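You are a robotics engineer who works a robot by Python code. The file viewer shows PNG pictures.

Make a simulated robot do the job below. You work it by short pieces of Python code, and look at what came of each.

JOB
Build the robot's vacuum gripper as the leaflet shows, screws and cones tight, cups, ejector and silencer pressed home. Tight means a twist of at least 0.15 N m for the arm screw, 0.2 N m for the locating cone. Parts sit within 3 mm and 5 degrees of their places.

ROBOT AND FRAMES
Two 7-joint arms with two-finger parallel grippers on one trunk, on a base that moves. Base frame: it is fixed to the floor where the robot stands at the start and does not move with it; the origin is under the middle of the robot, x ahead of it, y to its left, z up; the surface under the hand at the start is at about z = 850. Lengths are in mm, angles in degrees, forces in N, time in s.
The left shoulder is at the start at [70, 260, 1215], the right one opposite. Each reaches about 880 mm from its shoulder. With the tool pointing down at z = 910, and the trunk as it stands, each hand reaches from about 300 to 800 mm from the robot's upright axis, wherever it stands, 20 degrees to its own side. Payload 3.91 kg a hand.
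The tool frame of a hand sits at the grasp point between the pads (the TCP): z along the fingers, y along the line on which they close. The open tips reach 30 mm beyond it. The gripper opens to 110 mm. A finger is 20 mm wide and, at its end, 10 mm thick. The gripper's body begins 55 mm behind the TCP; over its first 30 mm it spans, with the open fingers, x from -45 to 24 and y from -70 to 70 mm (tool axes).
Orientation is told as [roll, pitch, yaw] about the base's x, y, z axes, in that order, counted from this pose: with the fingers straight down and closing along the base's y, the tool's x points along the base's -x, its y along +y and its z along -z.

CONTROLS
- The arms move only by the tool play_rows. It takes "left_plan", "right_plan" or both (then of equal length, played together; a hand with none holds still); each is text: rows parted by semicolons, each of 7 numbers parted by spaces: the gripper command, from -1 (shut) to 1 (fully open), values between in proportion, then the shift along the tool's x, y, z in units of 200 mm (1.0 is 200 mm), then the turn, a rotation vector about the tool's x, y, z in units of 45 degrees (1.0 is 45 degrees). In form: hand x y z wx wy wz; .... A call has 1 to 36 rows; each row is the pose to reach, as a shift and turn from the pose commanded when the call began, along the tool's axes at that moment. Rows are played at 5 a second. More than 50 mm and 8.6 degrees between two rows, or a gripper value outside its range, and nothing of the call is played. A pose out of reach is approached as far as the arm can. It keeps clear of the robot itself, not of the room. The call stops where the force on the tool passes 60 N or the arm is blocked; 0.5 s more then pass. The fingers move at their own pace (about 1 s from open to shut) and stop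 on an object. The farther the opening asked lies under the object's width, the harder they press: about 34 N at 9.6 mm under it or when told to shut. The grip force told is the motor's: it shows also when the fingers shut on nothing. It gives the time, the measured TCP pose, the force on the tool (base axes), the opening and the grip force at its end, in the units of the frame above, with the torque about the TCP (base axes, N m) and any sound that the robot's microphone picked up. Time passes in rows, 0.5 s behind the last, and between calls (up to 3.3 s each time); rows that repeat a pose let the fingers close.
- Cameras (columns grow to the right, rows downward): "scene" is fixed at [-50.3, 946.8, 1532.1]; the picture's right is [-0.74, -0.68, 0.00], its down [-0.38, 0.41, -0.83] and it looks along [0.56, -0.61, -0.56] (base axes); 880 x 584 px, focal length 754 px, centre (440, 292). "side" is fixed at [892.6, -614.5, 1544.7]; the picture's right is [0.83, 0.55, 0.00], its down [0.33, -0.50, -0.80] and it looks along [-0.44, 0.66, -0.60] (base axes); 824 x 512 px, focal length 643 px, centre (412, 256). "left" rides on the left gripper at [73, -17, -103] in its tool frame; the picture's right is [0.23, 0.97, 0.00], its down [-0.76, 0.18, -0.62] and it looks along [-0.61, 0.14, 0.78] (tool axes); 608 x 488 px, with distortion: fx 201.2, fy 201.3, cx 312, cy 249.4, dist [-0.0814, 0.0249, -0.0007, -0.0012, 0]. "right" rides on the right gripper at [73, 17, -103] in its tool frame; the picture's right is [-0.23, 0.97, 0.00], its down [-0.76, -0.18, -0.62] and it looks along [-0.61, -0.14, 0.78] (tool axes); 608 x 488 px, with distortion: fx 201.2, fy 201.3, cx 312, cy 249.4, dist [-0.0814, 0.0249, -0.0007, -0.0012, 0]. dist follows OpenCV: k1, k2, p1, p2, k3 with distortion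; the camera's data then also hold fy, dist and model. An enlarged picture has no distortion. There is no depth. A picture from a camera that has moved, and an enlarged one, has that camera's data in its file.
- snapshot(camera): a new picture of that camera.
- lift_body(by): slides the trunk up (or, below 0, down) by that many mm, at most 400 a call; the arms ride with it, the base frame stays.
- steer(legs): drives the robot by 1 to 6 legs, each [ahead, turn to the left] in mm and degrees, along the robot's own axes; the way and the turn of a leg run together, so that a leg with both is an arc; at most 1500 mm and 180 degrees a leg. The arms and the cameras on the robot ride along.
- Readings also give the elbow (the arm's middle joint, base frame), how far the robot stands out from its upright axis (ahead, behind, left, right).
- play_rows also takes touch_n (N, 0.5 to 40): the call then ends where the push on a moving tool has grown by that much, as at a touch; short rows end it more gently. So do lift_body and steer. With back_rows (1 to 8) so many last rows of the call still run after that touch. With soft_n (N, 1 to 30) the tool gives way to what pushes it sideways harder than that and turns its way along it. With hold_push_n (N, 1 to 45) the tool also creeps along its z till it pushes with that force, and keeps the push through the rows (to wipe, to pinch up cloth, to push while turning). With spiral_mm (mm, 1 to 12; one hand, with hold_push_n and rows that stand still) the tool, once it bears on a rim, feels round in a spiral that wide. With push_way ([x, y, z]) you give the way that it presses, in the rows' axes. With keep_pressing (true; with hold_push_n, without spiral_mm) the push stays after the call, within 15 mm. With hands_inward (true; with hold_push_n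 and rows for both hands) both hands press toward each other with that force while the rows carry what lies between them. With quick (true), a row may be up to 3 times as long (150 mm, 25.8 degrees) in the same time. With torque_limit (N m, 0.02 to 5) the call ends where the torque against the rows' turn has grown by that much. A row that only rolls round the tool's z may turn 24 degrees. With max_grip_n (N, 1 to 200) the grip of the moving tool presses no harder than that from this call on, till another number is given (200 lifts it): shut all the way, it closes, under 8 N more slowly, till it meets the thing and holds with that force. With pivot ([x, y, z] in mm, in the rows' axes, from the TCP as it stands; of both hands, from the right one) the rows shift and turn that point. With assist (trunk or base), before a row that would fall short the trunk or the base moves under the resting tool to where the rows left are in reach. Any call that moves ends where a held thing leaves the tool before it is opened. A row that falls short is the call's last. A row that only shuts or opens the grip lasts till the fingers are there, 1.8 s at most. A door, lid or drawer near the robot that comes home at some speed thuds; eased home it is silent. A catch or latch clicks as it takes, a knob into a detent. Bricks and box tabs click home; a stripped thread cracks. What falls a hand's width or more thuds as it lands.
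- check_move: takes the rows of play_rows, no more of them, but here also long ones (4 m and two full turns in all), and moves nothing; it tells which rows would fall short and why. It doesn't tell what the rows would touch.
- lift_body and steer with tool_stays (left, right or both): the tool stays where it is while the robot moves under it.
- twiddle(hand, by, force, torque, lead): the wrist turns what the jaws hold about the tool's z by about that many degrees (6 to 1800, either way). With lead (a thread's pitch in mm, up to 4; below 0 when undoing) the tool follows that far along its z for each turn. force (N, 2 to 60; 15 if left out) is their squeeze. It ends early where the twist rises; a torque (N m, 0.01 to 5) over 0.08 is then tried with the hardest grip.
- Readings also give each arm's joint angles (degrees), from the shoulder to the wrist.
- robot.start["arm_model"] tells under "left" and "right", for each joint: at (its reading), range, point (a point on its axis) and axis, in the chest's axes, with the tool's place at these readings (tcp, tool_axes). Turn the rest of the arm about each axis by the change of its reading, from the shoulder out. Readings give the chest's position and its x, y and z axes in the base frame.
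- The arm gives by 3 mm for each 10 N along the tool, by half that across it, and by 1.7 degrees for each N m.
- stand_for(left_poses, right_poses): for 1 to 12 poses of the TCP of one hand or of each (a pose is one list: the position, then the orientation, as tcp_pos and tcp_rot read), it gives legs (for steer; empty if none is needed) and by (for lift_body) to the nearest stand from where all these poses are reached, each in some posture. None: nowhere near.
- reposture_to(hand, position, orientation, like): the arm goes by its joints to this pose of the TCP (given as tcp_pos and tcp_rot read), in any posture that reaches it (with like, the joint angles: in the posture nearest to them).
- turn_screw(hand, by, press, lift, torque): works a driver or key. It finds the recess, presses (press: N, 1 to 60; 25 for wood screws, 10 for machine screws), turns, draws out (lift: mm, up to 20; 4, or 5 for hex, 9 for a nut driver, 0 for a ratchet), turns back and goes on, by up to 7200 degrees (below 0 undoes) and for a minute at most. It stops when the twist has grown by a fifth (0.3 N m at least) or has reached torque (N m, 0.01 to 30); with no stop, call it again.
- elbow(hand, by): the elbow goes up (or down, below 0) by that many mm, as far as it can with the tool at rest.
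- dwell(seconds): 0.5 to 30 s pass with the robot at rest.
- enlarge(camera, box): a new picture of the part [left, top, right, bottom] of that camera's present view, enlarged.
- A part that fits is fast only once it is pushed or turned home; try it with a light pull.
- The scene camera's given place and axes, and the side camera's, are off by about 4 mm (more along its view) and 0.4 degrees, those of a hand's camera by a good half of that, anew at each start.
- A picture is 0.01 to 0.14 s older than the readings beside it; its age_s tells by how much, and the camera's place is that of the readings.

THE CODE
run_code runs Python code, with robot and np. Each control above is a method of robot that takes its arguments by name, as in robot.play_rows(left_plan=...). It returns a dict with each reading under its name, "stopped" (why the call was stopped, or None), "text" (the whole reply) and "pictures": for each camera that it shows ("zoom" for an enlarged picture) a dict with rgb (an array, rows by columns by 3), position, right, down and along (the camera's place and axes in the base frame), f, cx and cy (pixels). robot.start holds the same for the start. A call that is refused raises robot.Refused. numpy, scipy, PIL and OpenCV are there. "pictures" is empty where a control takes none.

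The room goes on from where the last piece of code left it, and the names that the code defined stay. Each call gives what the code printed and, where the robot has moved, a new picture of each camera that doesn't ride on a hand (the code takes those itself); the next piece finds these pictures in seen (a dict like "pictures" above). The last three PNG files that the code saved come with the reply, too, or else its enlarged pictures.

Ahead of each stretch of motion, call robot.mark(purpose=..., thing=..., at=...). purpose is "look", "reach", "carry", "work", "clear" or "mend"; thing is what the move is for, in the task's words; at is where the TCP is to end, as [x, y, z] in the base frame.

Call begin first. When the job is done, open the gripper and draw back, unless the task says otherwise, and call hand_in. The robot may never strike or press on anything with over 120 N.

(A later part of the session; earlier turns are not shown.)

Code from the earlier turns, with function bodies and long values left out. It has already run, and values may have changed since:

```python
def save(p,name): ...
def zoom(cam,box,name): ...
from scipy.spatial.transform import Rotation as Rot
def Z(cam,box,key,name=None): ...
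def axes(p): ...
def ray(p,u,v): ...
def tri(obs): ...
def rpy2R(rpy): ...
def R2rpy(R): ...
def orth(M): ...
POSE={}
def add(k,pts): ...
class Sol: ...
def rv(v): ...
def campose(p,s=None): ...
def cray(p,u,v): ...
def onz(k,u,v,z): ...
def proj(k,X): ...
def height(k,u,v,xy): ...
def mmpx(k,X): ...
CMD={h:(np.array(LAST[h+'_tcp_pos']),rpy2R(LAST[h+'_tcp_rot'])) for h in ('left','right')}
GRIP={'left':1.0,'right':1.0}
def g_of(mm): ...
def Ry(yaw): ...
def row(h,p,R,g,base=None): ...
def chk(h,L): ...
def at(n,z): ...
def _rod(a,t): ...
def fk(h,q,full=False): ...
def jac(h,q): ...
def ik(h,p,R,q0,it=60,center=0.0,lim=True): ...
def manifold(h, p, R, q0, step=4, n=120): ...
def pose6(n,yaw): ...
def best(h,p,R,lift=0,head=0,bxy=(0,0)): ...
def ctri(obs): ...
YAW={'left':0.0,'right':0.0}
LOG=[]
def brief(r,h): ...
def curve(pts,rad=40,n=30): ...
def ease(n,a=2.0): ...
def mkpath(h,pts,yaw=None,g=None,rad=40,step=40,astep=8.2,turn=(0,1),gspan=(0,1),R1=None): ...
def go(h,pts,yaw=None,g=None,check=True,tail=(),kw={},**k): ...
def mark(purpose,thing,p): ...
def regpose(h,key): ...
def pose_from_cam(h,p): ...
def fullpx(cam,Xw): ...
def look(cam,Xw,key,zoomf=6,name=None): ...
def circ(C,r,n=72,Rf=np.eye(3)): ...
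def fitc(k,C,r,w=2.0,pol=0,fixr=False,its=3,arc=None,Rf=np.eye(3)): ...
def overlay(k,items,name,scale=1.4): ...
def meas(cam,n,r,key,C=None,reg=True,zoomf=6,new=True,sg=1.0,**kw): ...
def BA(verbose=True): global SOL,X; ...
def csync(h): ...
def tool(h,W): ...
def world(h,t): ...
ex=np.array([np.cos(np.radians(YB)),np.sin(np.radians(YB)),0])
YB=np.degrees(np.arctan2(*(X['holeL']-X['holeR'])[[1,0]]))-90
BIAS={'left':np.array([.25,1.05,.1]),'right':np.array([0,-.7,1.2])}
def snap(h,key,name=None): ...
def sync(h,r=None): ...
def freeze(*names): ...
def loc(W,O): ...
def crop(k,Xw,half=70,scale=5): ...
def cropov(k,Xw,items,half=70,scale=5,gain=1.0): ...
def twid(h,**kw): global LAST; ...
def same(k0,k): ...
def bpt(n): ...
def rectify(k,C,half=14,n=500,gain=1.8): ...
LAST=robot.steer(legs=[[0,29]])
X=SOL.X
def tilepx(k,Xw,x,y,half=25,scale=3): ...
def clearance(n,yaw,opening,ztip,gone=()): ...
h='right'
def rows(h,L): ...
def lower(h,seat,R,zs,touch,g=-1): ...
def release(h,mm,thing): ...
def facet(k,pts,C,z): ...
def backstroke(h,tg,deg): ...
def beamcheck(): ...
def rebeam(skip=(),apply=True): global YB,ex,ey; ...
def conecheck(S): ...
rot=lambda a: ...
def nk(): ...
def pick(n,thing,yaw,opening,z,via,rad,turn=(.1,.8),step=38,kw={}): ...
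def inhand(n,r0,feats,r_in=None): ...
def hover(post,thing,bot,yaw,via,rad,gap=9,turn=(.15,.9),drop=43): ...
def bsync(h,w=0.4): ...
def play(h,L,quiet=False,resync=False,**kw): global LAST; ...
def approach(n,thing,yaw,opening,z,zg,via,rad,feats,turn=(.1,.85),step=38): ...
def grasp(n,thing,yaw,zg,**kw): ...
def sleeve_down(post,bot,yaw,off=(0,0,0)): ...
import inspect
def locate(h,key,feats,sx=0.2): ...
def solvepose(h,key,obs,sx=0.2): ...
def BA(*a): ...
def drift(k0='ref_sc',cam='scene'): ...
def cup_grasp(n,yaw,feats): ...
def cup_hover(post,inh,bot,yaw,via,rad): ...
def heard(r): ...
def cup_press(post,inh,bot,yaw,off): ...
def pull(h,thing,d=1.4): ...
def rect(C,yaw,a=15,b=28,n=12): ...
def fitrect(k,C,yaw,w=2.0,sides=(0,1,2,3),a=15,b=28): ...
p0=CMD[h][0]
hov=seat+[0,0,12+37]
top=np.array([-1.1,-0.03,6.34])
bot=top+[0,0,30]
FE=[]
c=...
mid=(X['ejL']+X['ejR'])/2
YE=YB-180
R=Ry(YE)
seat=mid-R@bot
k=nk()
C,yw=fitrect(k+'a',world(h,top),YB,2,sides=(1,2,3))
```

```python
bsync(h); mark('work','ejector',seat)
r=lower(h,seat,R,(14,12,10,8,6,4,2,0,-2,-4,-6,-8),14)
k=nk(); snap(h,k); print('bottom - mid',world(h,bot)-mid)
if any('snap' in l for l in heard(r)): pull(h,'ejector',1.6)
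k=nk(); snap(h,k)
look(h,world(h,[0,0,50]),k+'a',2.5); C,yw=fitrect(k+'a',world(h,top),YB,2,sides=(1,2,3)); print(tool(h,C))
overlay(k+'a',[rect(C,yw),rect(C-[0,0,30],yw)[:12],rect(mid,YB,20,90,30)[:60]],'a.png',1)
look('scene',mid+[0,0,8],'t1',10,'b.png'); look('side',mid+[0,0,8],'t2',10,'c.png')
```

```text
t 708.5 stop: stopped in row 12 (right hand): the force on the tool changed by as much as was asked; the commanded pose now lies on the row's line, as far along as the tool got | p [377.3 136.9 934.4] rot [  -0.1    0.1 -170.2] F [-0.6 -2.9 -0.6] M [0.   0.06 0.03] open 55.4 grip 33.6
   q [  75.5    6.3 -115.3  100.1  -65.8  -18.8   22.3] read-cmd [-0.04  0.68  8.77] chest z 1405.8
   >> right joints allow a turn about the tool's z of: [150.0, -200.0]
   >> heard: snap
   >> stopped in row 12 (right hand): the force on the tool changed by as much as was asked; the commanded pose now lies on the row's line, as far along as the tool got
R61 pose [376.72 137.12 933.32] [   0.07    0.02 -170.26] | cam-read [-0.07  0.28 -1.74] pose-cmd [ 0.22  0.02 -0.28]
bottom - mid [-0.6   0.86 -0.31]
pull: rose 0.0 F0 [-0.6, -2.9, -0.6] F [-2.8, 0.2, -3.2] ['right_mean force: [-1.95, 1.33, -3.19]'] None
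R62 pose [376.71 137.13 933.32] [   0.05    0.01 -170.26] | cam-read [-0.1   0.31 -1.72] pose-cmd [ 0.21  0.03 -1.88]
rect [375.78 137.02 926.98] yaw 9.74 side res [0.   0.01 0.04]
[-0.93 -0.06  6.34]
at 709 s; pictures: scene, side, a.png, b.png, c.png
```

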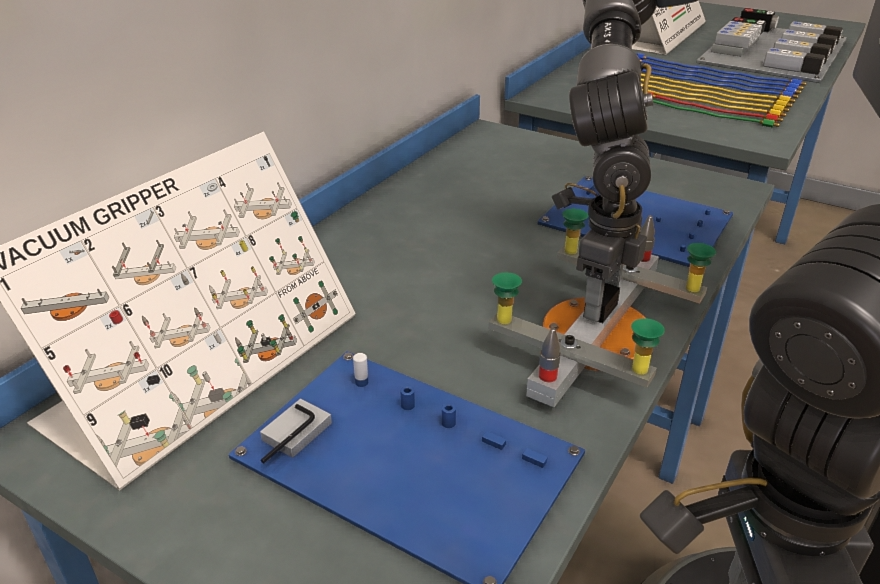

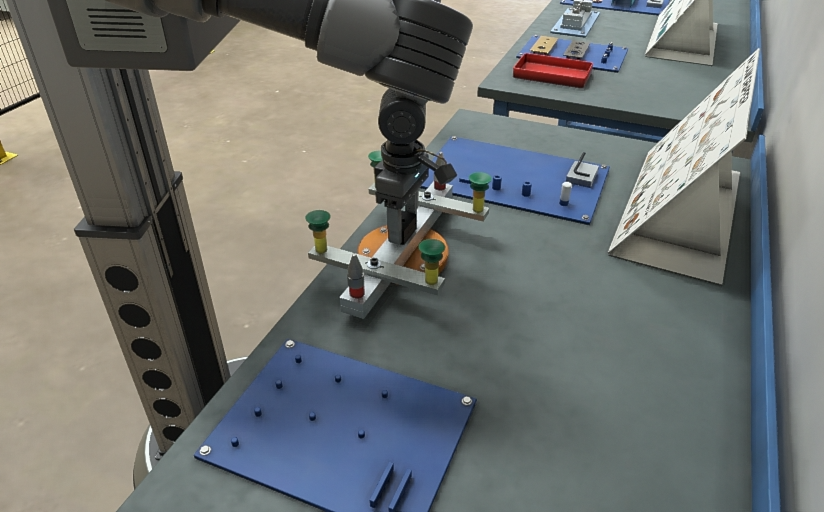

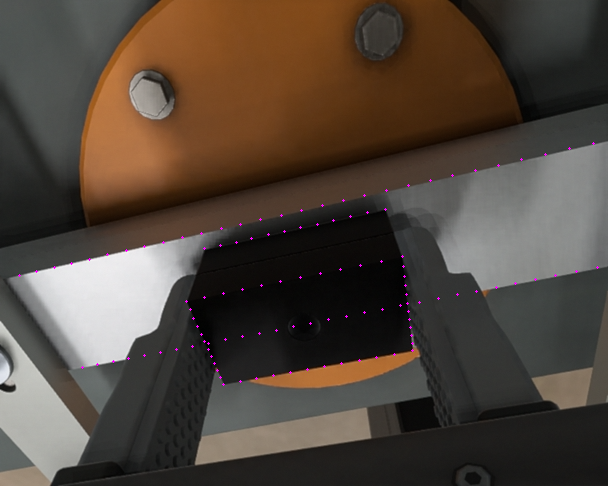

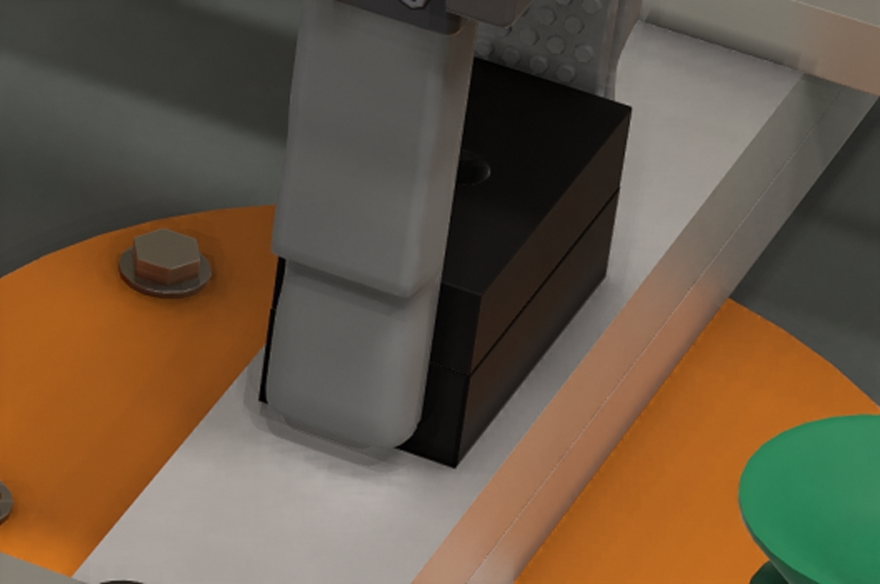

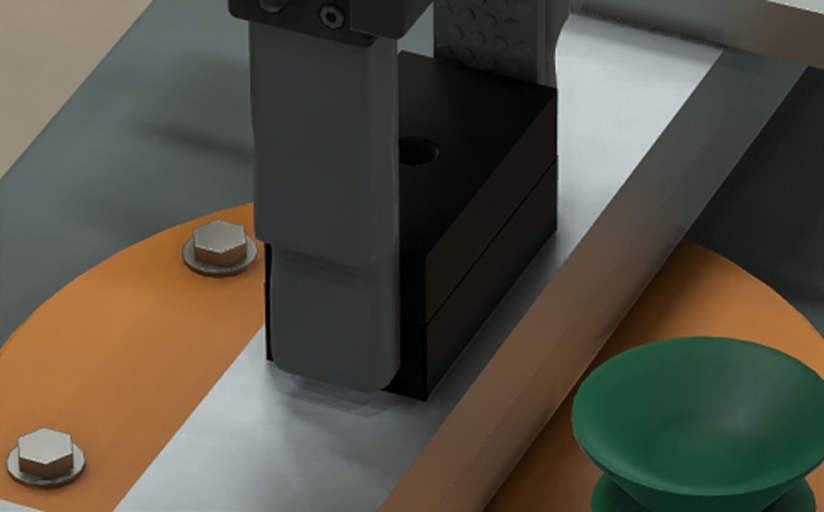

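```python
X['ejT']=mid+[0,0,30]
sync('left',LAST); print(CMD['left'][0],R2rpy(CMD['left'][1]),LAST['left_joint angles'],LAST['left_elbow'])
S_=X['sil']
for hh,yws in (('left',(-140,-170,-110)),('right',(-170,-140))):
    for yw in yws:
        p0,R0=CMD[hh]
        L=[(np.r_[p0[:2],1040],R0,-.4),(np.r_[S_[:2],1030],Ry(yw),-.4),(np.r_[S_[:2],914],Ry(yw),-.4)]
        if hh=='left': L+=[(np.r_[S_[:2],1030],Ry(yw),-.4),(np.r_[mid[:2],1030],Ry(yw),-.4),(np.r_[mid[:2],965],Ry(yw),-.4)]
        print(hh,yw,chk(hh,L)[:600]);print()
ps=[[*S_[:2],914,0,0,-150],[*S_[:2],1020,0,0,-150],[*mid[:2],1020,0,0,-150],[*mid[:2],965,0,0,-150]]
ps=[[float(x) for x in p] for p in ps]
for kw in ('left_poses','right_poses'):
    try: print(kw,robot.stand_for(**{kw:ps})['text'])
    except Exception as e: print(e)
```

```text
[  -5.65  570.35 1055.5 ] [   0.2    0.  -139.9] [97.4, 90.1, -118.6, 129.5, -73.2, -13.2, -41.6] [-224.5, 606.9, 1392.8]
left -140 left hand would fall short: row 2, 3, 4, 5, 6 (row 2: joint 3 at its end (1 is at the shoulder); short by 12.0 mm and 3.0 degrees; the last pose is in reach with the trunk moved by -350.0 mm; with assist the robot looks for a place from which the rows are in reach)

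left -170 left hand would fall short: row 2, 3, 4, 5, 6 (row 2: joint 3, 7 at its end (1 is at the shoulder); short by 35.0 mm and 11.0 degrees; the last pose is in reach with the trunk moved by -350.0 mm; with assist the robot looks for a place from which the rows are in reach)

left -110 left hand would fall short: row 2, 3, 4, 5, 6 (row 2: joint 3 at its end (1 is at the shoulder); short by 12.0 mm and 2.0 degrees; the last pose is in reach with the trunk moved by -350.0 mm; with assist the robot looks for a place from which the rows are in reach)

right -170 right hand would fall short: row 2, 3 (row 2: joint 2 at its end (1 is at the shoulder); short by 121.0 mm and 57.0 degrees; no clear posture reaches the last pose from here; it does with the base 200.0 mm ahead and 0.0 to the left and the trunk moved by -150.0; with assist the robot looks for a place from which the rows are in reach)

right -140 right hand would fall short: row 2, 3 (row 2: joint 2 at its end (1 is at the shoulder); short by 121.0 mm and 48.0 degrees; no clear posture reaches the last pose from here; it does with the base 200.0 mm ahead and 0.0 to the left and the trunk moved by -150.0; with assist the robot looks for a place from which the rows are in reach)

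left_poses legs: [[150.0, 0.0]]
by: -100.0
right_poses legs: [[0.0, 68.2], [403.9, 0.0], [0.0, -68.2]]
by: 0.0
at 709 s; pictures: scene, side
```

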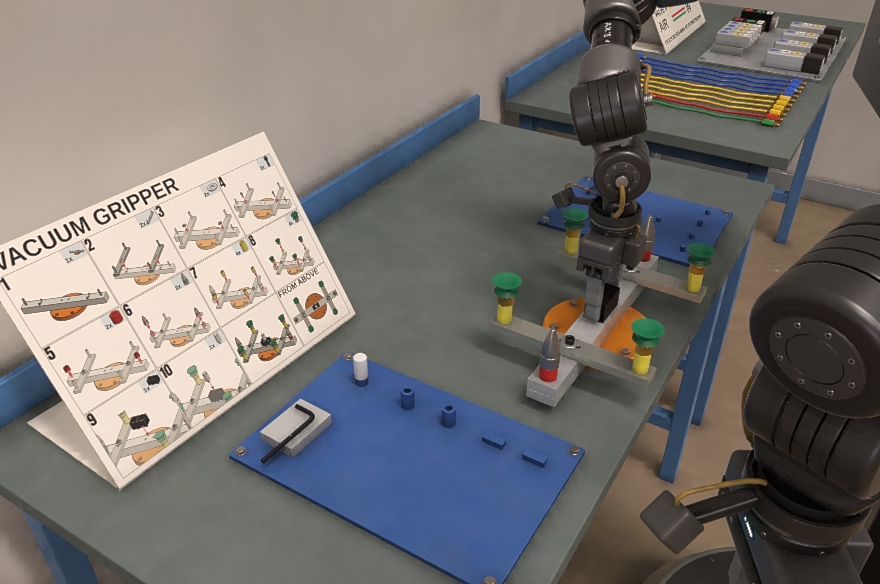

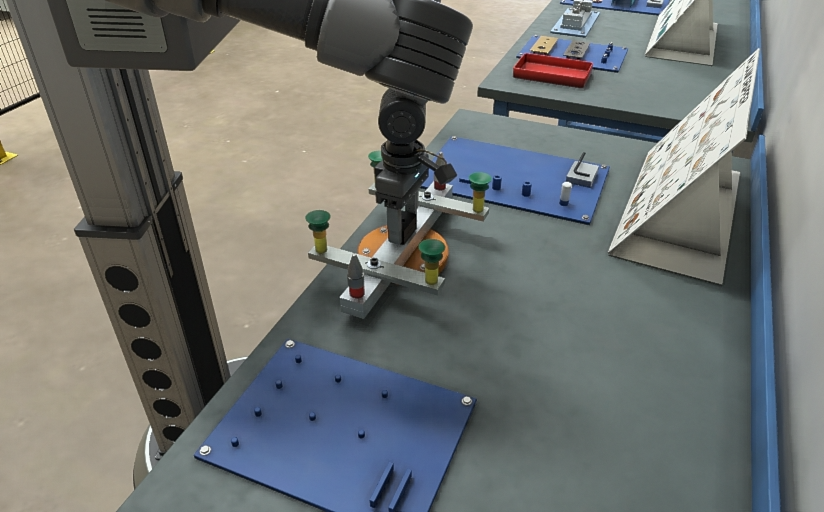

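```python
for dh in (29,35,40):
  Rz=Rot.from_euler('z',dh,degrees=True).as_matrix()
  for yw,yw2 in ((-169,-169),(-150,-150),(-130,-130)):
    p0,R0=CMD['left']
    T_=[(np.r_[S_[:2],960],yw),(np.r_[S_[:2],914],yw),(np.r_[S_[:2],1020],yw),(np.r_[500,180,1020],yw2),(np.r_[mid[:2],1010],yw2),(np.r_[mid[:2],965],yw2)]
    L=[(Rz@p,Ry(y+dh),-.4) for p,y in T_]
    print(dh,yw,chk('left',L)[:300])
```

```text
29 -169 left hand would fall short: row 1, 2, 3 (row 1: joint 3, 7 at its end (1 is at the shoulder); short by 4.0 mm and 2.0 degrees; another posture of the arm reaches the last pose; with assist the robot looks for a place from which the rows are in reach)
29 -150 every row is in reach
29 -130 every row is in reach
35 -169 left hand would fall short: row 1, 2, 3 (row 1: joint 3, 7 at its end (1 is at the shoulder); short by 5.0 mm and 3.0 degrees; another posture of the arm reaches the last pose; with assist the robot looks for a place from which the rows are in reach)
35 -150 every row is in reach
35 -130 every row is in reach
40 -169 left hand would fall short: row 1, 2, 3 (row 1: joint 3, 7 at its end (1 is at the shoulder); short by 6.0 mm and 4.0 degrees; another posture of the arm reaches the last pose; with assist the robot looks for a place from which the rows are in reach)
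40 -150 every row is in reach
40 -130 every row is in reach
at 709 s; pictures: scene, side
```

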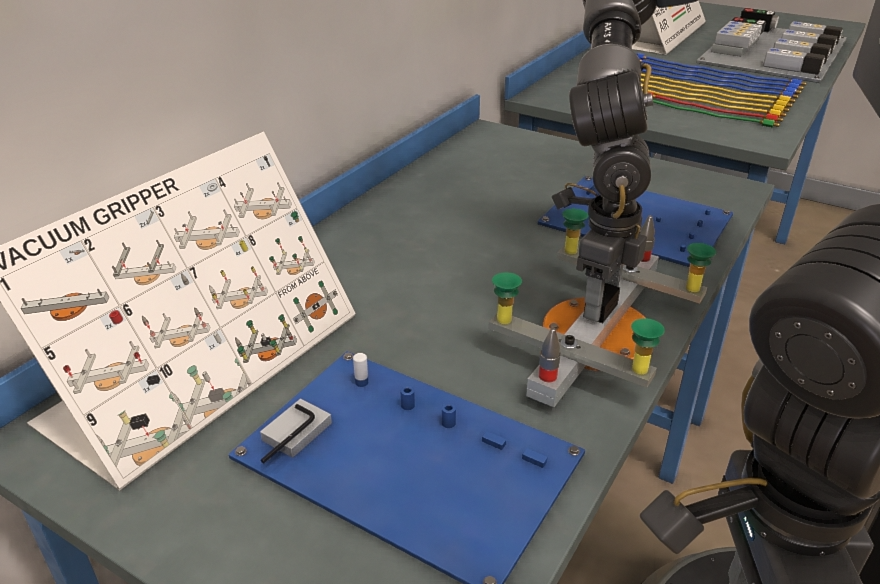

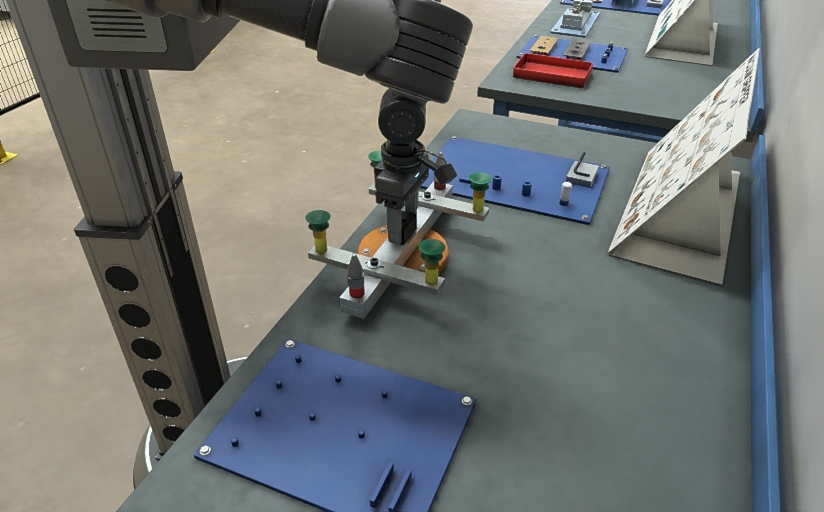

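```python
a=onz('scene0',355,314,851); b=onz('scene0',120,488,851); print(a,b)
print(ctri([('scene0',263,132),('side0',758,49)]))
print([j['range'] for j in robot.start['arm_model']['left']['joints']] if 'joints' in robot.start['arm_model']['left'] else robot.start['arm_model']['left'].keys())
look('scene',S_-[0,0,20],'s1',8); look('side',S_-[0,0,20],'s2',8)
for kk,nm in (('s1','a.png'),('s2','b.png')): overlay(kk,[circ(S_,8,24),circ(S_-[0,0,32],9,24),circ(np.r_[S_[:2],857.5],9,24)],nm,1)
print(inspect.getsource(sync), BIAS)
```

```text
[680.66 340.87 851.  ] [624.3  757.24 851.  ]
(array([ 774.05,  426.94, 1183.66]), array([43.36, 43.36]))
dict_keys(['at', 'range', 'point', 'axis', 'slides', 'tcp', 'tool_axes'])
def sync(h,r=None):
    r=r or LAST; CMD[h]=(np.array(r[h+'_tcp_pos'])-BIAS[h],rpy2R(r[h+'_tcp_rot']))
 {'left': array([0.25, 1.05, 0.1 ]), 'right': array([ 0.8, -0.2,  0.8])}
at 709 s; pictures: a.png, b.png
```

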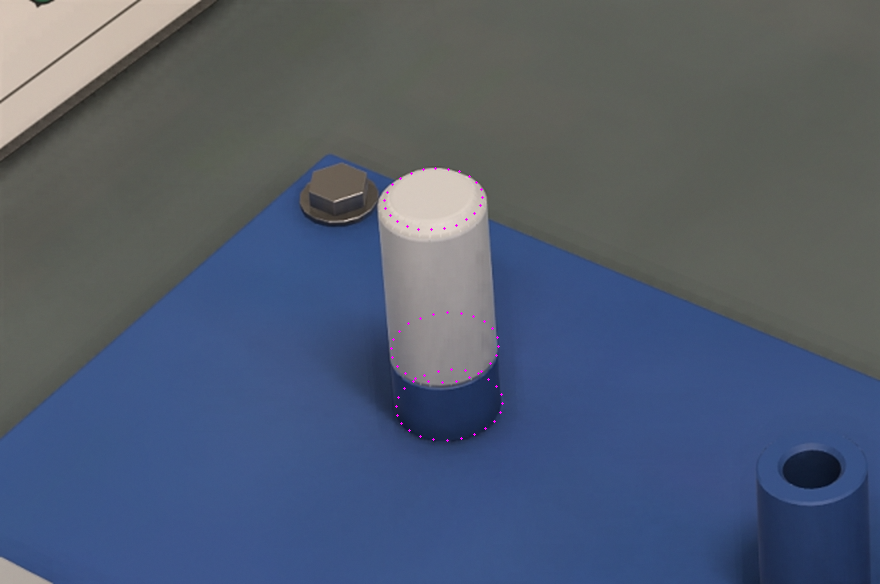

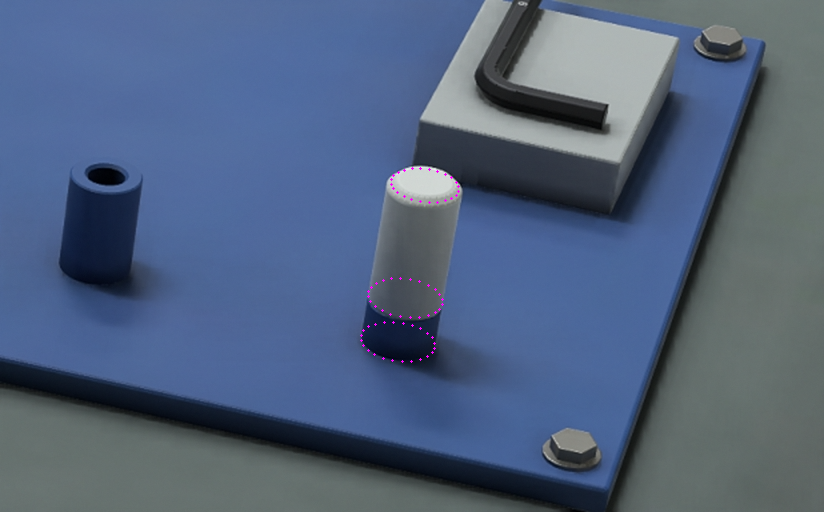

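```python
release(h,66,'ejector')
p0=CMD[h][0]; pk=np.array([470,-60,1070.]); mark('clear','ejector',pk)
r=go(h,[[p0[0],p0[1],1050],pk],rad=[35],step=38)
print([(l[2]['time_s'],heard(l[2])) for l in LOG[-4:] if heard(l[2])])
Rz=Rot.from_euler('z',-29,degrees=True).as_matrix(); mark('reach','silencer',Rz@CMD['left'][0])
r=robot.steer(legs=[[0,-29]]); LAST=r; brief(r,'left'); brief(r,'right'); print([l for l in r['text'].split('\n') if 'heading' in l or 'heard' in l])
for hh in ('left','right'): sync(hh,r); y=R2rpy(CMD[hh][1])[2]; YAW[hh]=y+360*round((YAW[hh]-29-y)/360)
print(YAW,CMD['left'][0],CMD['right'][0]); drift()
```

```text
t 712.9 stop: None | p [ 470.3  -60.9 1069.7] rot [   0.     0.  -169.7] F [-0.4  1.2  0.2] M [-0.02  0.02 -0.02] open 66.3 grip 0.1
   q [  96.3   43.4 -117.2  131.5  -69.4  -11.4   13.7] read-cmd [ 0.3 -0.9 -0.3] chest z 1403.4
   >> right joints allow a turn about the tool's z of: [150.0, -180.0]
[(708.5, ['heard: snap']), (710.2, ['heard: pop'])]
t 715.4 stop: None | p [ 275.2  500.1 1056.4] rot [   0.2    0.  -169.2] F [ 1.3  0.9 -0.7] M [ 0.01 -0.01  0.02] open 31.5 grip 0.0
   q [  97.6   90.2 -118.3  129.7  -73.6  -13.   -41.4] read-cmd [280.85 -70.25   0.9 ] chest z 1403.4
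t 715.4 stop: None | p [ 381.6 -284.2 1069.6] rot [  0.2   0.  160.4] F [-0.2 -1.2  0. ] M [0.   0.   0.01] open 66.3 grip 0.0
   q [  96.4   43.3 -117.2  131.4  -69.6  -11.3   14.4] read-cmd [ -88.4 -224.2   -0.4] chest z 1403.4
['robot x, y, heading: [5.1, 1.9, -0.5]']
{'left': np.float64(-169.19999999999996), 'right': np.float64(-199.6)} [ 274.95  499.05 1056.3 ] [ 380.8 -284.  1068.8]
scene [(array([-8.31,  3.84]), 0.18), (array([-0.02,  0.16]), 0.95), (array([ 9.47, -5.74]), -0.0)]
at 715 s; pictures: scene, side, 995_zoom.png
```

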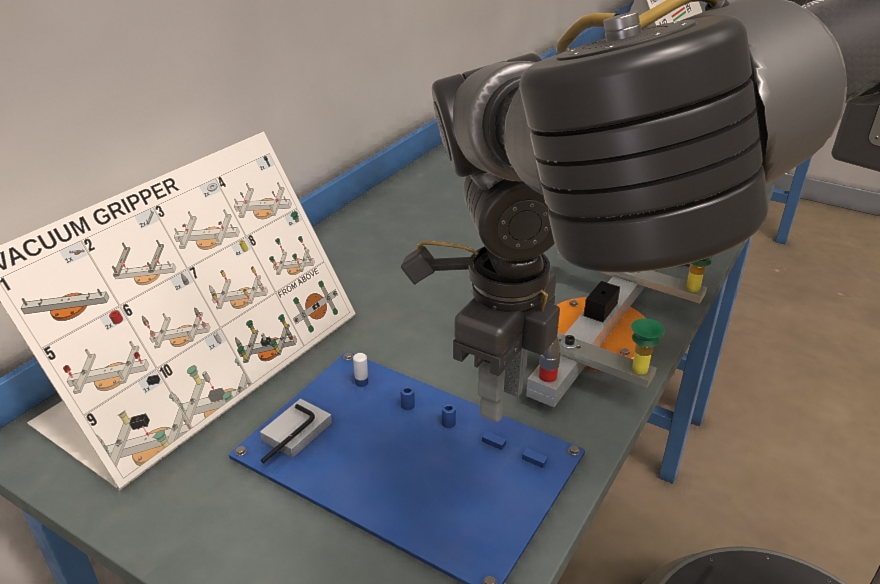

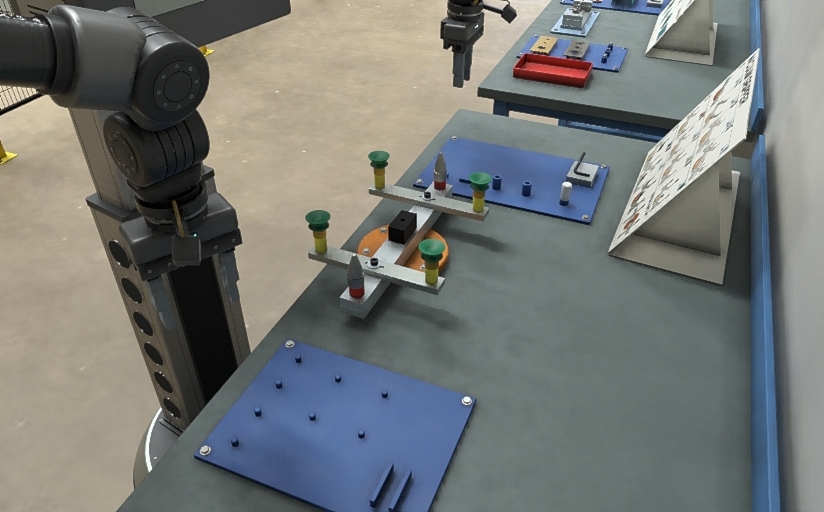

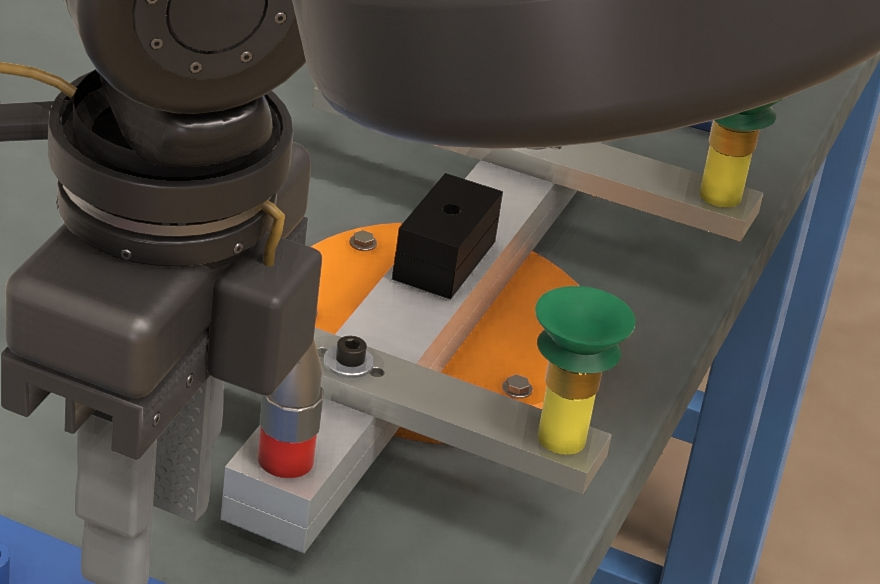

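```python
h='left'; X['ejT']=mid+[0,0,30]; YE=YB-180
mark('mend','ejector',at('ejT',933.6))
r=go(h,[at('ejT',1050),at('ejT',968)],yaw=YE,g=g_of(66),gspan=(.15,.6),rad=[45],step=38)
k='L40'; snap(h,k); locate(h,k,FE,sx=0.15)
look(h,X['ejT'],k+'a',3); C,yw=fitrect(k+'a',X['ejT'],YB,2.5); print(tool(h,C),C-X['ejT']); overlay(k+'a',[rect(C,yw),circ(C,4.35,16)],'a.png',2)
look('side',mid+[0,0,8],'t2',10,'c.png')
```

```text
Traceback (most recent call last):
  File "code146", line 3, in <module>
    r=go(h,[at('ejT',1050),at('ejT',968)],yaw=YE,g=g_of(66),gspan=(.15,.6),rad=[45],step=38)
  File "code20", line 51, in go
    if 'every row' not in t: raise RuntimeError(t)
                             ^^^^^^^^^^^^^^^^^^^^^
RuntimeError: left hand would fall short: row 11, 12, 13, 14 (row 11: joint 3 at its end (1 is at the shoulder); short by 36.0 mm and 0.0 degrees; the last pose is in reach with the trunk moved by -200.0 mm; with assist the robot looks for a place from which the rows are in reach)
at 715 s; pictures: scene, side
```

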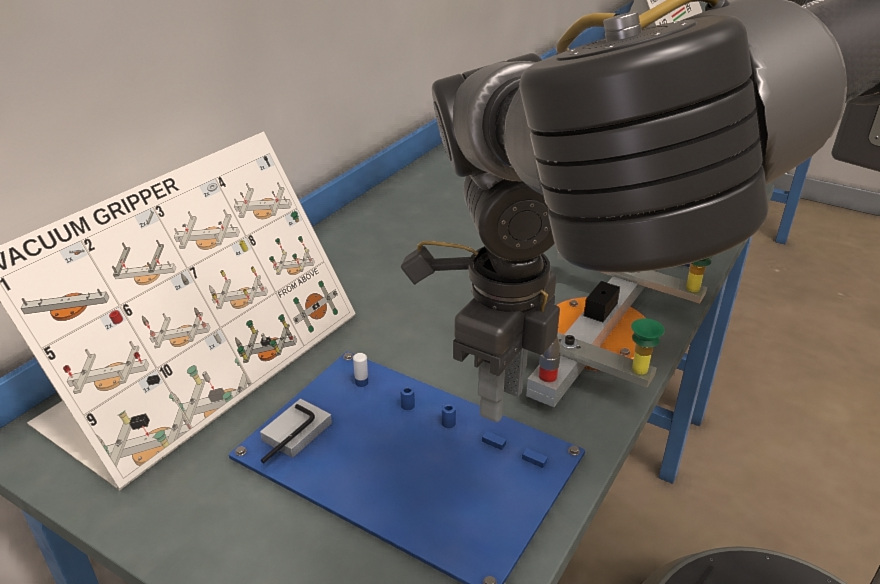

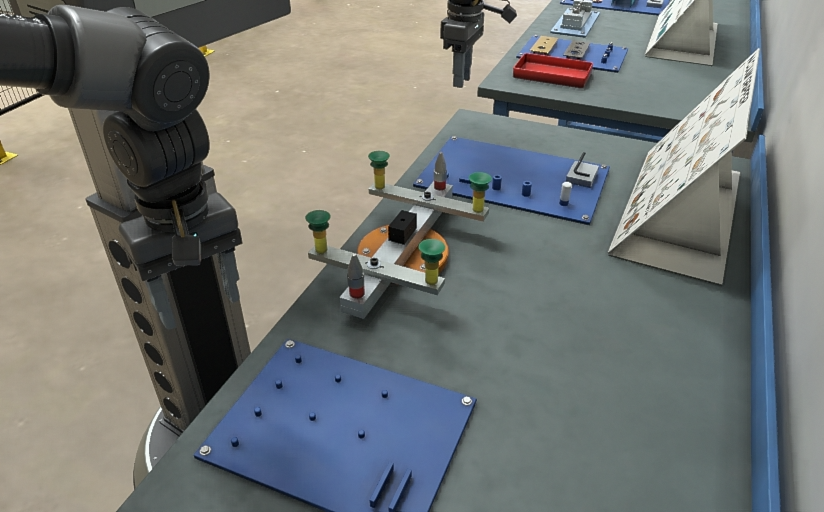

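```python
print(robot.start['arm_model']['left']['range'],robot.start['arm_model']['right']['range'])
def test(hh,pts,yaw,rad,**k):
    L,_=mkpath(hh,pts,yaw,None,rad=rad,step=38,**k); print(hh,len(L),chk(hh,L)[:260])
test('left',[at('ejT',1030),at('ejT',968),at('ejT',933)],YE,[45,5])
test('left',[[480,330,1040],[480,170,1020],at('ejT',1000),at('ejT',933)],YE,[60,50,25])
test('left',[[430,330,1030],at('ejT',1010),at('ejT',933)],YE,[60,25])
test('right',[at('ejT',1050),at('ejT',933)],YE,[45])
test('left',[at('sil',1000),at('sil',914),at('sil',1020),at('ejT',1020),at('ejT',965)],-140,[30,1,30,30])
print([(R2rpy(l[1][1]).round(0),l[1][0].round(0),l[2]['left_joint angles'],l[2]['chest position'][2] if 'chest position' in l[2] else None) for l in LOG if l[0]=='left' and l[1][0][1]<260][:12])
```

```text
[[-66.0, 170.0], [-23.0, 147.0], [-147.0, 147.0], [2.0, 144.0], [-84.0, 84.0], [-115.0, 115.0], [-172.0, 172.0]] [[-66.0, 170.0], [-23.0, 147.0], [-147.0, 147.0], [2.0, 144.0], [-84.0, 84.0], [-115.0, 115.0], [-172.0, 172.0]]
left 15 left hand would fall short: row 11, 12, 13, 14, 15 (row 11: joint 3 at its end (1 is at the shoulder); short by 22.0 mm and 0.0 degrees; the last pose is in reach with the trunk moved by -200.0 mm; with assist the robot looks for a place from which the rows ar
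left 18 left hand would fall short: row 13, 14, 15, 16, 17, 18 (row 13: joint 3, 4 at its end (1 is at the shoulder); short by 28.0 mm and 0.0 degrees; the last pose is in reach with the trunk moved by -200.0 mm; with assist the robot looks for a place from which the 
left 15 left hand would fall short: row 12, 13, 14, 15 (row 12: joint 3, 4 at its end (1 is at the shoulder); short by 37.0 mm and 0.0 degrees; the last pose is in reach with the trunk moved by -200.0 mm; with assist the robot looks for a place from which the rows are
right 16 every row is in reach
left 25 left hand would fall short: row 22, 23, 24, 25 (row 22: joint 3, 4 at its end (1 is at the shoulder); short by 18.0 mm and 1.0 degrees; the last pose is in reach with the trunk moved by -200.0 mm; with assist the robot looks for a place from which the rows are
[(array([  0.,   0., -29.]), array([398.,  28., 951.]), [83.7, 0.9, -114.0, 104.4, -68.0, -12.3, 23.4], 1361.1), (array([  0.,   0., -29.]), array([398.,  27., 928.]), [81.6, 0.7, -115.3, 101.1, -66.7, -12.9, 20.5], 1361.5), (array([  0.,   0., -29.]), array([398.,  27., 930.]), [81.6, 0.7, -115.2, 101.1, -66.7, -12.9, 20.5], 1361.2), (array([  0.,   0., -29.]), array([358., 244., 952.]), [82.7, 35.9, -117.3, 127.5, -67.4, -23.5, 8.9], 1363.4), (array([  0.,   0., -29.]), array([358., 244., 929.]), [79.8, 35.6, -117.6, 124.2, -66.0, -25.2, 6.3], 1363.2), (array([  0.,   0., -29.]), array([358., 244., 932.]), [79.7, 35.7, -117.6, 124.1, -66.0, -25.2, 6.2], 1363.3), (array([  0.,   0., -29.]), array([397.,  27., 949.]), [83.8, 0.9, -114.5, 104.2, -67.4, -12.1, 23.1], 1358.9), (array([  0.,   0., -29.]), array([398.,  27., 937.]), [83.1, 0.9, -114.9, 103.0, -67.0, -12.4, 22.1], 1358.9), (array([  0.,  -0., -29.]), array([396.,  27., 941.]), [83.1, 0.7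, -114.8, 103.2, -67.1, -12.5, 22.4], 1358.9), (array([  0.,  -0., -29.]), array([397.,  27., 940.]), [83.1, 0.5, -114.8, 102.7, -67.3, -11.8, 22.3], 1358.9), (array([  0.,   0., -29.]), array([357., 243., 949.]), [85.0, 34.8, -120.5, 127.9, -65.1, -23.1, 10.0], 1357.3), (array([  0.,   0., -29.]), array([358., 244., 940.]), [83.6, 35.4, -120.5, 126.4, -64.0, -24.2, 7.8], 1357.4)]
at 715 s; pictures: scene, side
```

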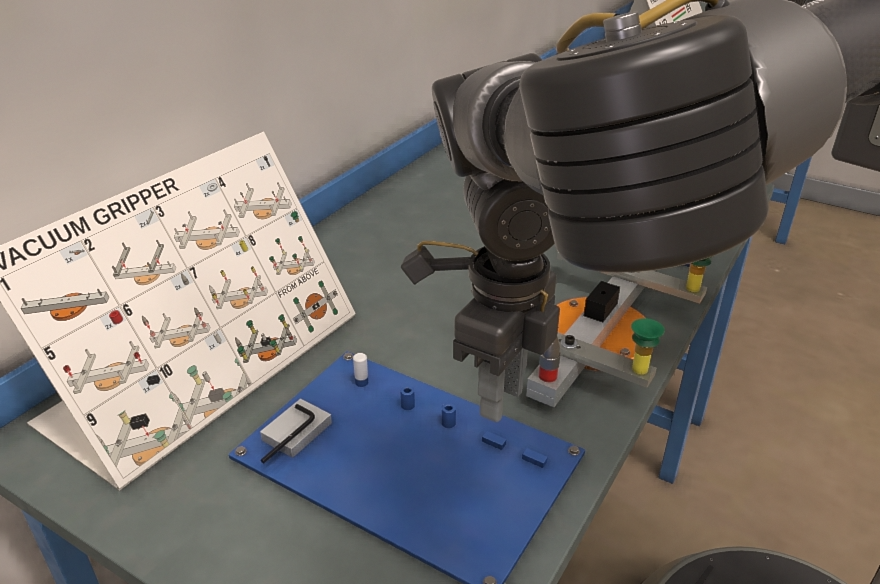

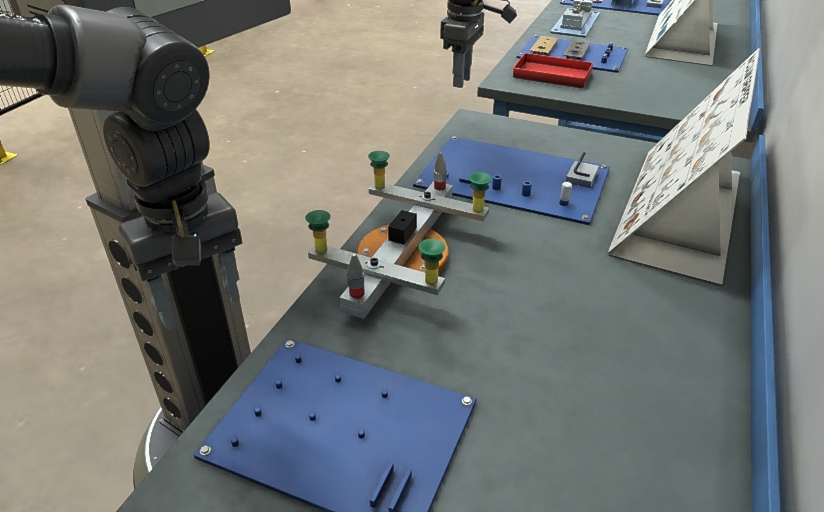

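```python
print(LAST['left_elbow'],LAST['right_elbow'],LAST['chest position'])
for yw in (-170,-150,-120,-80,-40):
    T_=[(np.r_[S_[:2],960],yw),(np.r_[S_[:2],914],yw),(np.r_[S_[:2],1020],yw),(np.r_[500,180,1020],yw),(np.r_[mid[:2],1010],yw),(np.r_[mid[:2],965],yw)]
    print(yw,chk('left',[(p,Ry(y),-.4) for p,y in T_])[:200])
    print(yw,chk('left',[(at('ejT',1030),Ry(yw),-.4),(at('ejT',933),Ry(yw),-.4)])[:200])
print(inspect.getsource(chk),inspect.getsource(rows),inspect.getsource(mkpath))
```

```text
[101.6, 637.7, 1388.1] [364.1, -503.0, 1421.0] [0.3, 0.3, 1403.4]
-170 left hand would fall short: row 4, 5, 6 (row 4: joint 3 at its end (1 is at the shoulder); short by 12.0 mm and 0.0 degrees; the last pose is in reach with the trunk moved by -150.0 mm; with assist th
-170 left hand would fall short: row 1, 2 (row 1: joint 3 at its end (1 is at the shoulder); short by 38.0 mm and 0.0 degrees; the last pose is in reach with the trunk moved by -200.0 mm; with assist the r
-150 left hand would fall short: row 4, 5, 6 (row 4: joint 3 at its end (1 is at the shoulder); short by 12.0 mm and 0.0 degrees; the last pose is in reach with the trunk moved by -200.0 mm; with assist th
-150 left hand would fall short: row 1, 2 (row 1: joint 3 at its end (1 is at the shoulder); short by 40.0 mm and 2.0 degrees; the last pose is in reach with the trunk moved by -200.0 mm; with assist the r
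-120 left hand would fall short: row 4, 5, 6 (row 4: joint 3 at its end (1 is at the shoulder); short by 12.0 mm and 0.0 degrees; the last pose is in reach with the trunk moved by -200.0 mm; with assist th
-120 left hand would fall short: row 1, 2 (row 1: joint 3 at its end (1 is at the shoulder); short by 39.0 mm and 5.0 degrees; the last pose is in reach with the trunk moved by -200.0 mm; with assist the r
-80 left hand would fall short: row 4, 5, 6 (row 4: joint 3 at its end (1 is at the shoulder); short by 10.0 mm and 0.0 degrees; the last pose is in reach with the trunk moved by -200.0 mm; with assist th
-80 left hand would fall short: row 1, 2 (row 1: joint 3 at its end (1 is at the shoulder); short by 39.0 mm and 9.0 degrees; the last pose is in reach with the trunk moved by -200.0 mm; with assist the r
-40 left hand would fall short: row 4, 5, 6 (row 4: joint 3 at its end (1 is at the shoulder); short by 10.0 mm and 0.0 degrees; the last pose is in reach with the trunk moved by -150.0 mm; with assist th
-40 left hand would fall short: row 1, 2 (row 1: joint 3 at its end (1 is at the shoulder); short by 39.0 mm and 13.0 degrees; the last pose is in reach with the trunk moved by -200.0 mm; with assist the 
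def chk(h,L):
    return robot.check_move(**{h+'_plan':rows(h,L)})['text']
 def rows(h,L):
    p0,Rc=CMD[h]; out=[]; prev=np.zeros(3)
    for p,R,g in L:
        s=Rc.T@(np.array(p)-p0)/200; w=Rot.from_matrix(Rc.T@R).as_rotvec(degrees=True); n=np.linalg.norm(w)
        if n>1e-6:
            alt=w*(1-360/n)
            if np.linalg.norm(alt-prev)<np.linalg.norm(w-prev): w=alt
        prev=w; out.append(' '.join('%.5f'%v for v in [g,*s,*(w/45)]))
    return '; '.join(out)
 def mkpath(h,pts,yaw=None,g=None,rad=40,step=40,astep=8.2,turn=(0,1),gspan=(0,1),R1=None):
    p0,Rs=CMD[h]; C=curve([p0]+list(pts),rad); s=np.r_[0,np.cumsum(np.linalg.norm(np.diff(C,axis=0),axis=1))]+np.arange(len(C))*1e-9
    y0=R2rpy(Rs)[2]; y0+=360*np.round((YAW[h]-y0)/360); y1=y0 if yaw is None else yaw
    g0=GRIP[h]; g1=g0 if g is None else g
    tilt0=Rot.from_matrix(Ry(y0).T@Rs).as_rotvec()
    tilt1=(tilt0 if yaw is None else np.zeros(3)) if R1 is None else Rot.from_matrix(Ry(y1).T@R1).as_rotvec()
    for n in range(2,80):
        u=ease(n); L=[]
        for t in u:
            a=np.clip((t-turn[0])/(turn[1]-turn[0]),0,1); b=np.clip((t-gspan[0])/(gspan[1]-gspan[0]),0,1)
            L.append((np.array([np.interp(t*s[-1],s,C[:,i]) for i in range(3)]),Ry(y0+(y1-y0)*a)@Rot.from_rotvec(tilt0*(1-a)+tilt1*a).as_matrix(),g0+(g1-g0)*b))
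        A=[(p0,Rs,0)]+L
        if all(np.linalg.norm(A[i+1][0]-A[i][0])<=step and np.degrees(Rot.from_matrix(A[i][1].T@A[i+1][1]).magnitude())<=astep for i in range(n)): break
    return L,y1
at 715 s; pictures: scene, side
```

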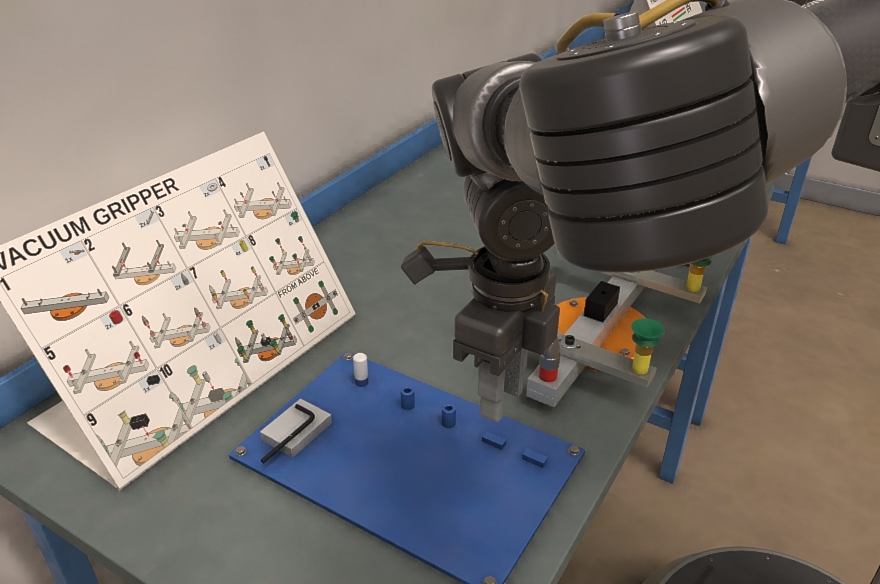

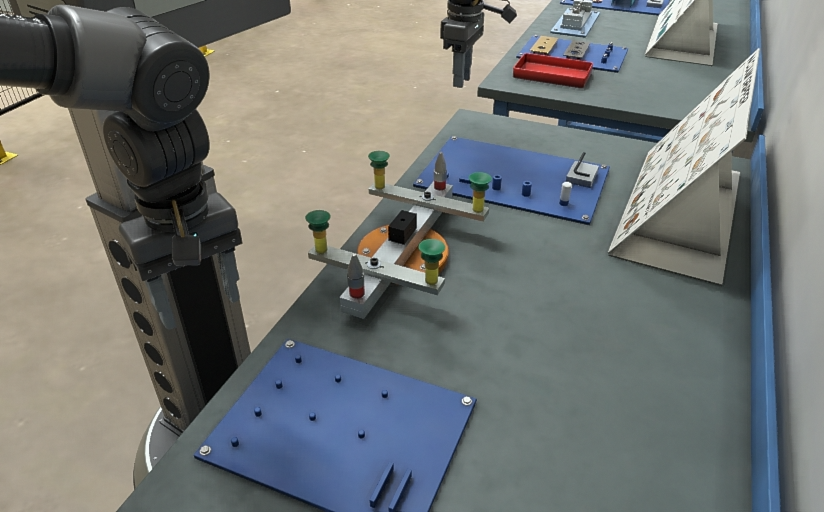

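```python
for p in ([376,400,1030],[376,300,1030],[376,250,1030],[376,200,1030],[376,136,1030],[358,244,929],[398,28,951],[450,136,960],[520,136,960]):
    print(p,chk('left',[(np.array(p,float),Ry(-170),-.4)])[:330])
ps=[[float(x) for x in [*mid[:2],z,0,0,-170]] for z in (933,1020)]
print(robot.stand_for(left_poses=ps)['text'])
print(LAST['text'])
```

```text
[376, 400, 1030] every row is in reach
[376, 300, 1030] every row is in reach
[376, 250, 1030] every row is in reach
[376, 200, 1030] every row is in reach
[376, 136, 1030] left hand would fall short: row 1 (row 1: joint 3 at its end (1 is at the shoulder); short by 40.0 mm and 0.0 degrees; the last pose is in reach with the trunk moved by -100.0 mm; with assist the robot looks for a place from which the rows are in reach)
[358, 244, 929] every row is in reach
[398, 28, 951] left hand would fall short: row 1 (row 1: joint 3, 4 at its end (1 is at the shoulder); short by 156.0 mm and 0.0 degrees; no clear posture reaches the last pose from here; with assist the robot looks for a place from which the rows are in reach)
[450, 136, 960] left hand would fall short: row 1 (row 1: joint 3 at its end (1 is at the shoulder); short by 56.0 mm and 0.0 degrees; no clear posture reaches the last pose from here; it does with the base 200.0 mm ahead and 0.0 to the left and the trunk moved by -300.0; with assist the robot looks for a place from which the rows are in reach)
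[520, 136, 960] left hand would fall short: row 1 (row 1: the arm is stretched; short by 80.0 mm and 0.0 degrees; no clear posture reaches the last pose from here; with assist the robot looks for a place from which the rows are in reach)
legs: []
by: 0.0
time_s: 715.4
left_tcp_pos: [275.2, 500.1, 1056.4]
left_tcp_rot: [0.2, 0.0, -169.2]
left_contact_force: [1.3, 0.9, -0.7]
left_wrist_torque: [0.01, -0.01, 0.02]
left_opening: 31.5
left_gripper_force: 0.0
left_joint angles: [97.6, 90.2, -118.3, 129.7, -73.6, -13.0, -41.4]
left_elbow: [101.6, 637.7, 1388.1]
right_tcp_pos: [381.6, -284.2, 1069.6]
right_tcp_rot: [0.2, 0.0, 160.4]
right_contact_force: [-0.2, -1.2, 0.0]
right_wrist_torque: [0.0, 0.0, 0.01]
right_opening: 66.3
right_gripper_force: 0.0
right_joint angles: [96.4, 43.3, -117.2, 131.4, -69.6, -11.3, 14.4]
right_elbow: [364.1, -503.0, 1421.0]
trunk travel left (down, up): [-913.0, 27.0]
robot x, y, heading: [5.1, 1.9, -0.5]
stands out: [473.0, 284.0, 709.0, 576.0]
chest position: [0.3, 0.3, 1403.4]
chest axes: [[1.0, -0.0039, -0.0001], [0.0039, 1.0, -0.0003], [0.0001, 0.0003, 1.0]]
at 715 s; pictures: scene, side
```

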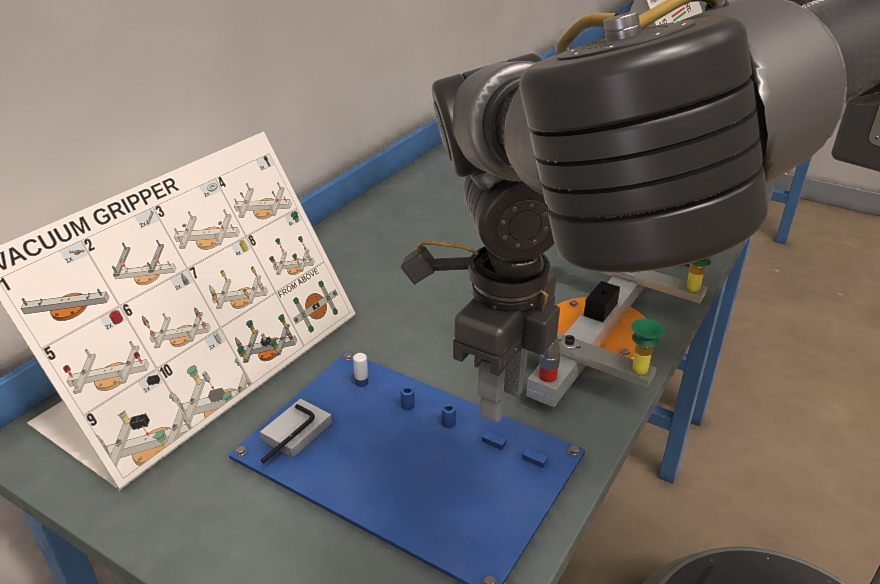

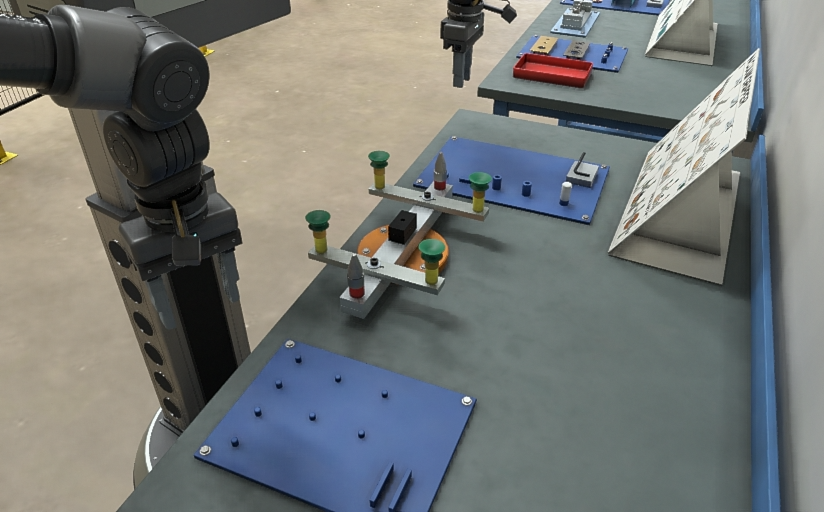

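```python
import dis,types
def gl(code):
    s={i.argval for i in dis.get_instructions(code) if i.opname=='LOAD_GLOBAL'}
    for c_ in code.co_consts:
        if isinstance(c_,types.CodeType): s|=gl(c_)
    return s
used={}
for n,f in list(globals().items()):
    if isinstance(f,types.FunctionType) and f.__globals__ is globals():
        for g_ in gl(f.__code__):
            if g_ in globals() and not callable(globals()[g_]) and not isinstance(globals()[g_],types.ModuleType): used.setdefault(g_,[]).append(n)
for g_,fs in used.items(): print(g_,fs[:6])
print(R0)
```

```text
robot ['zoom', 'Z', 'chk', 'play', 'mark', 'snap']
P ['Z', 'tri', 'onz', 'proj', 'height', 'mmpx']
R0 ['rpy2R', 'R2rpy']
OB ['add', 'meas', 'freeze', 'beamcheck', 'rebeam']
POSE ['campose', 'regpose', 'snap', 'csync', 'tool', 'world']
SOL ['campose', 'meas', 'tool', 'world', 'bsync', 'freeze']
CMD ['row', 'rows', 'brief', 'sync', 'play', 'mkpath']
X ['at', 'clearance', 'beamcheck', 'rebeam', 'inhand', 'hover']
MD ['fk', 'ik', 'best']
T ['pose6']
BIAS ['sync', 'snap']
LAST ['sync', 'regpose', 'snap', 'pull']
GRIP ['play', 'mkpath', 'twid', 'backstroke']
LOG ['play']
YAW ['mkpath', 'go', 'backstroke']
CUR ['snap', 'fullpx', 'look', 'csync', 'tool', 'world']
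MOUNT0 ['pose_from_cam']
LEVEL ['freeze', 'rebeam']
ey ['loc']
ex ['loc', 'rebeam']
B0 ['bpt']
BEAM ['bpt']
BC ['bpt']
Rc ['rot']
OBST ['clearance']
NB ['rebeam']
BN ['rebeam']
YB ['rebeam']
BC1 ['rebeam']
XREF ['rebeam']
REF ['rebeam']
NK ['nk']
h ['pick', 'inhand', 'hover', 'sleeve_down', 'approach', 'grasp']
SIG_R ['solvepose']
SIG_P ['solvepose']
[[ 0.76  0.64  0.  ]
 [ 0.64 -0.76 -0.  ]
 [ 0.    0.   -1.  ]]
at 715 s; pictures: none, as the robot has not moved
```

```python
R0=np.diag([-1.,1,-1])
for hh in ('left','right'):
    sync(hh,LAST); pp_,Rq_=pose_from_cam(hh,robot.snapshot(camera=hh)['pictures'][hh])
    print(hh,CMD[hh][0],pp_,R2rpy(CMD[hh][1]),R2rpy(Rq_),YAW[hh],GRIP[hh])
test('left',[at('ejT',1050),at('ejT',968),at('ejT',933)],YE,[45,5])
test('left',[at('sil',1000),at('sil',914),at('sil',1020),at('ejT',1020),at('ejT',965)],-170,[30,1,30,30])
```

```text
left [ 274.95  499.05 1056.3 ] [ 273.88  498.69 1056.36] [   0.2    0.  -169.2] [   0.28    0.02 -169.07] -169.19999999999996 -0.4181818181818182
right [ 380.8 -284.  1068.8] [ 381.61 -284.89 1068.3 ] [  0.2   0.  160.4] [  0.1   -0.1  160.39] -199.6 0.19999999999999996
left 15 every row is in reach
left 25 every row is in reach
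at 715 s; pictures: scene, side
```

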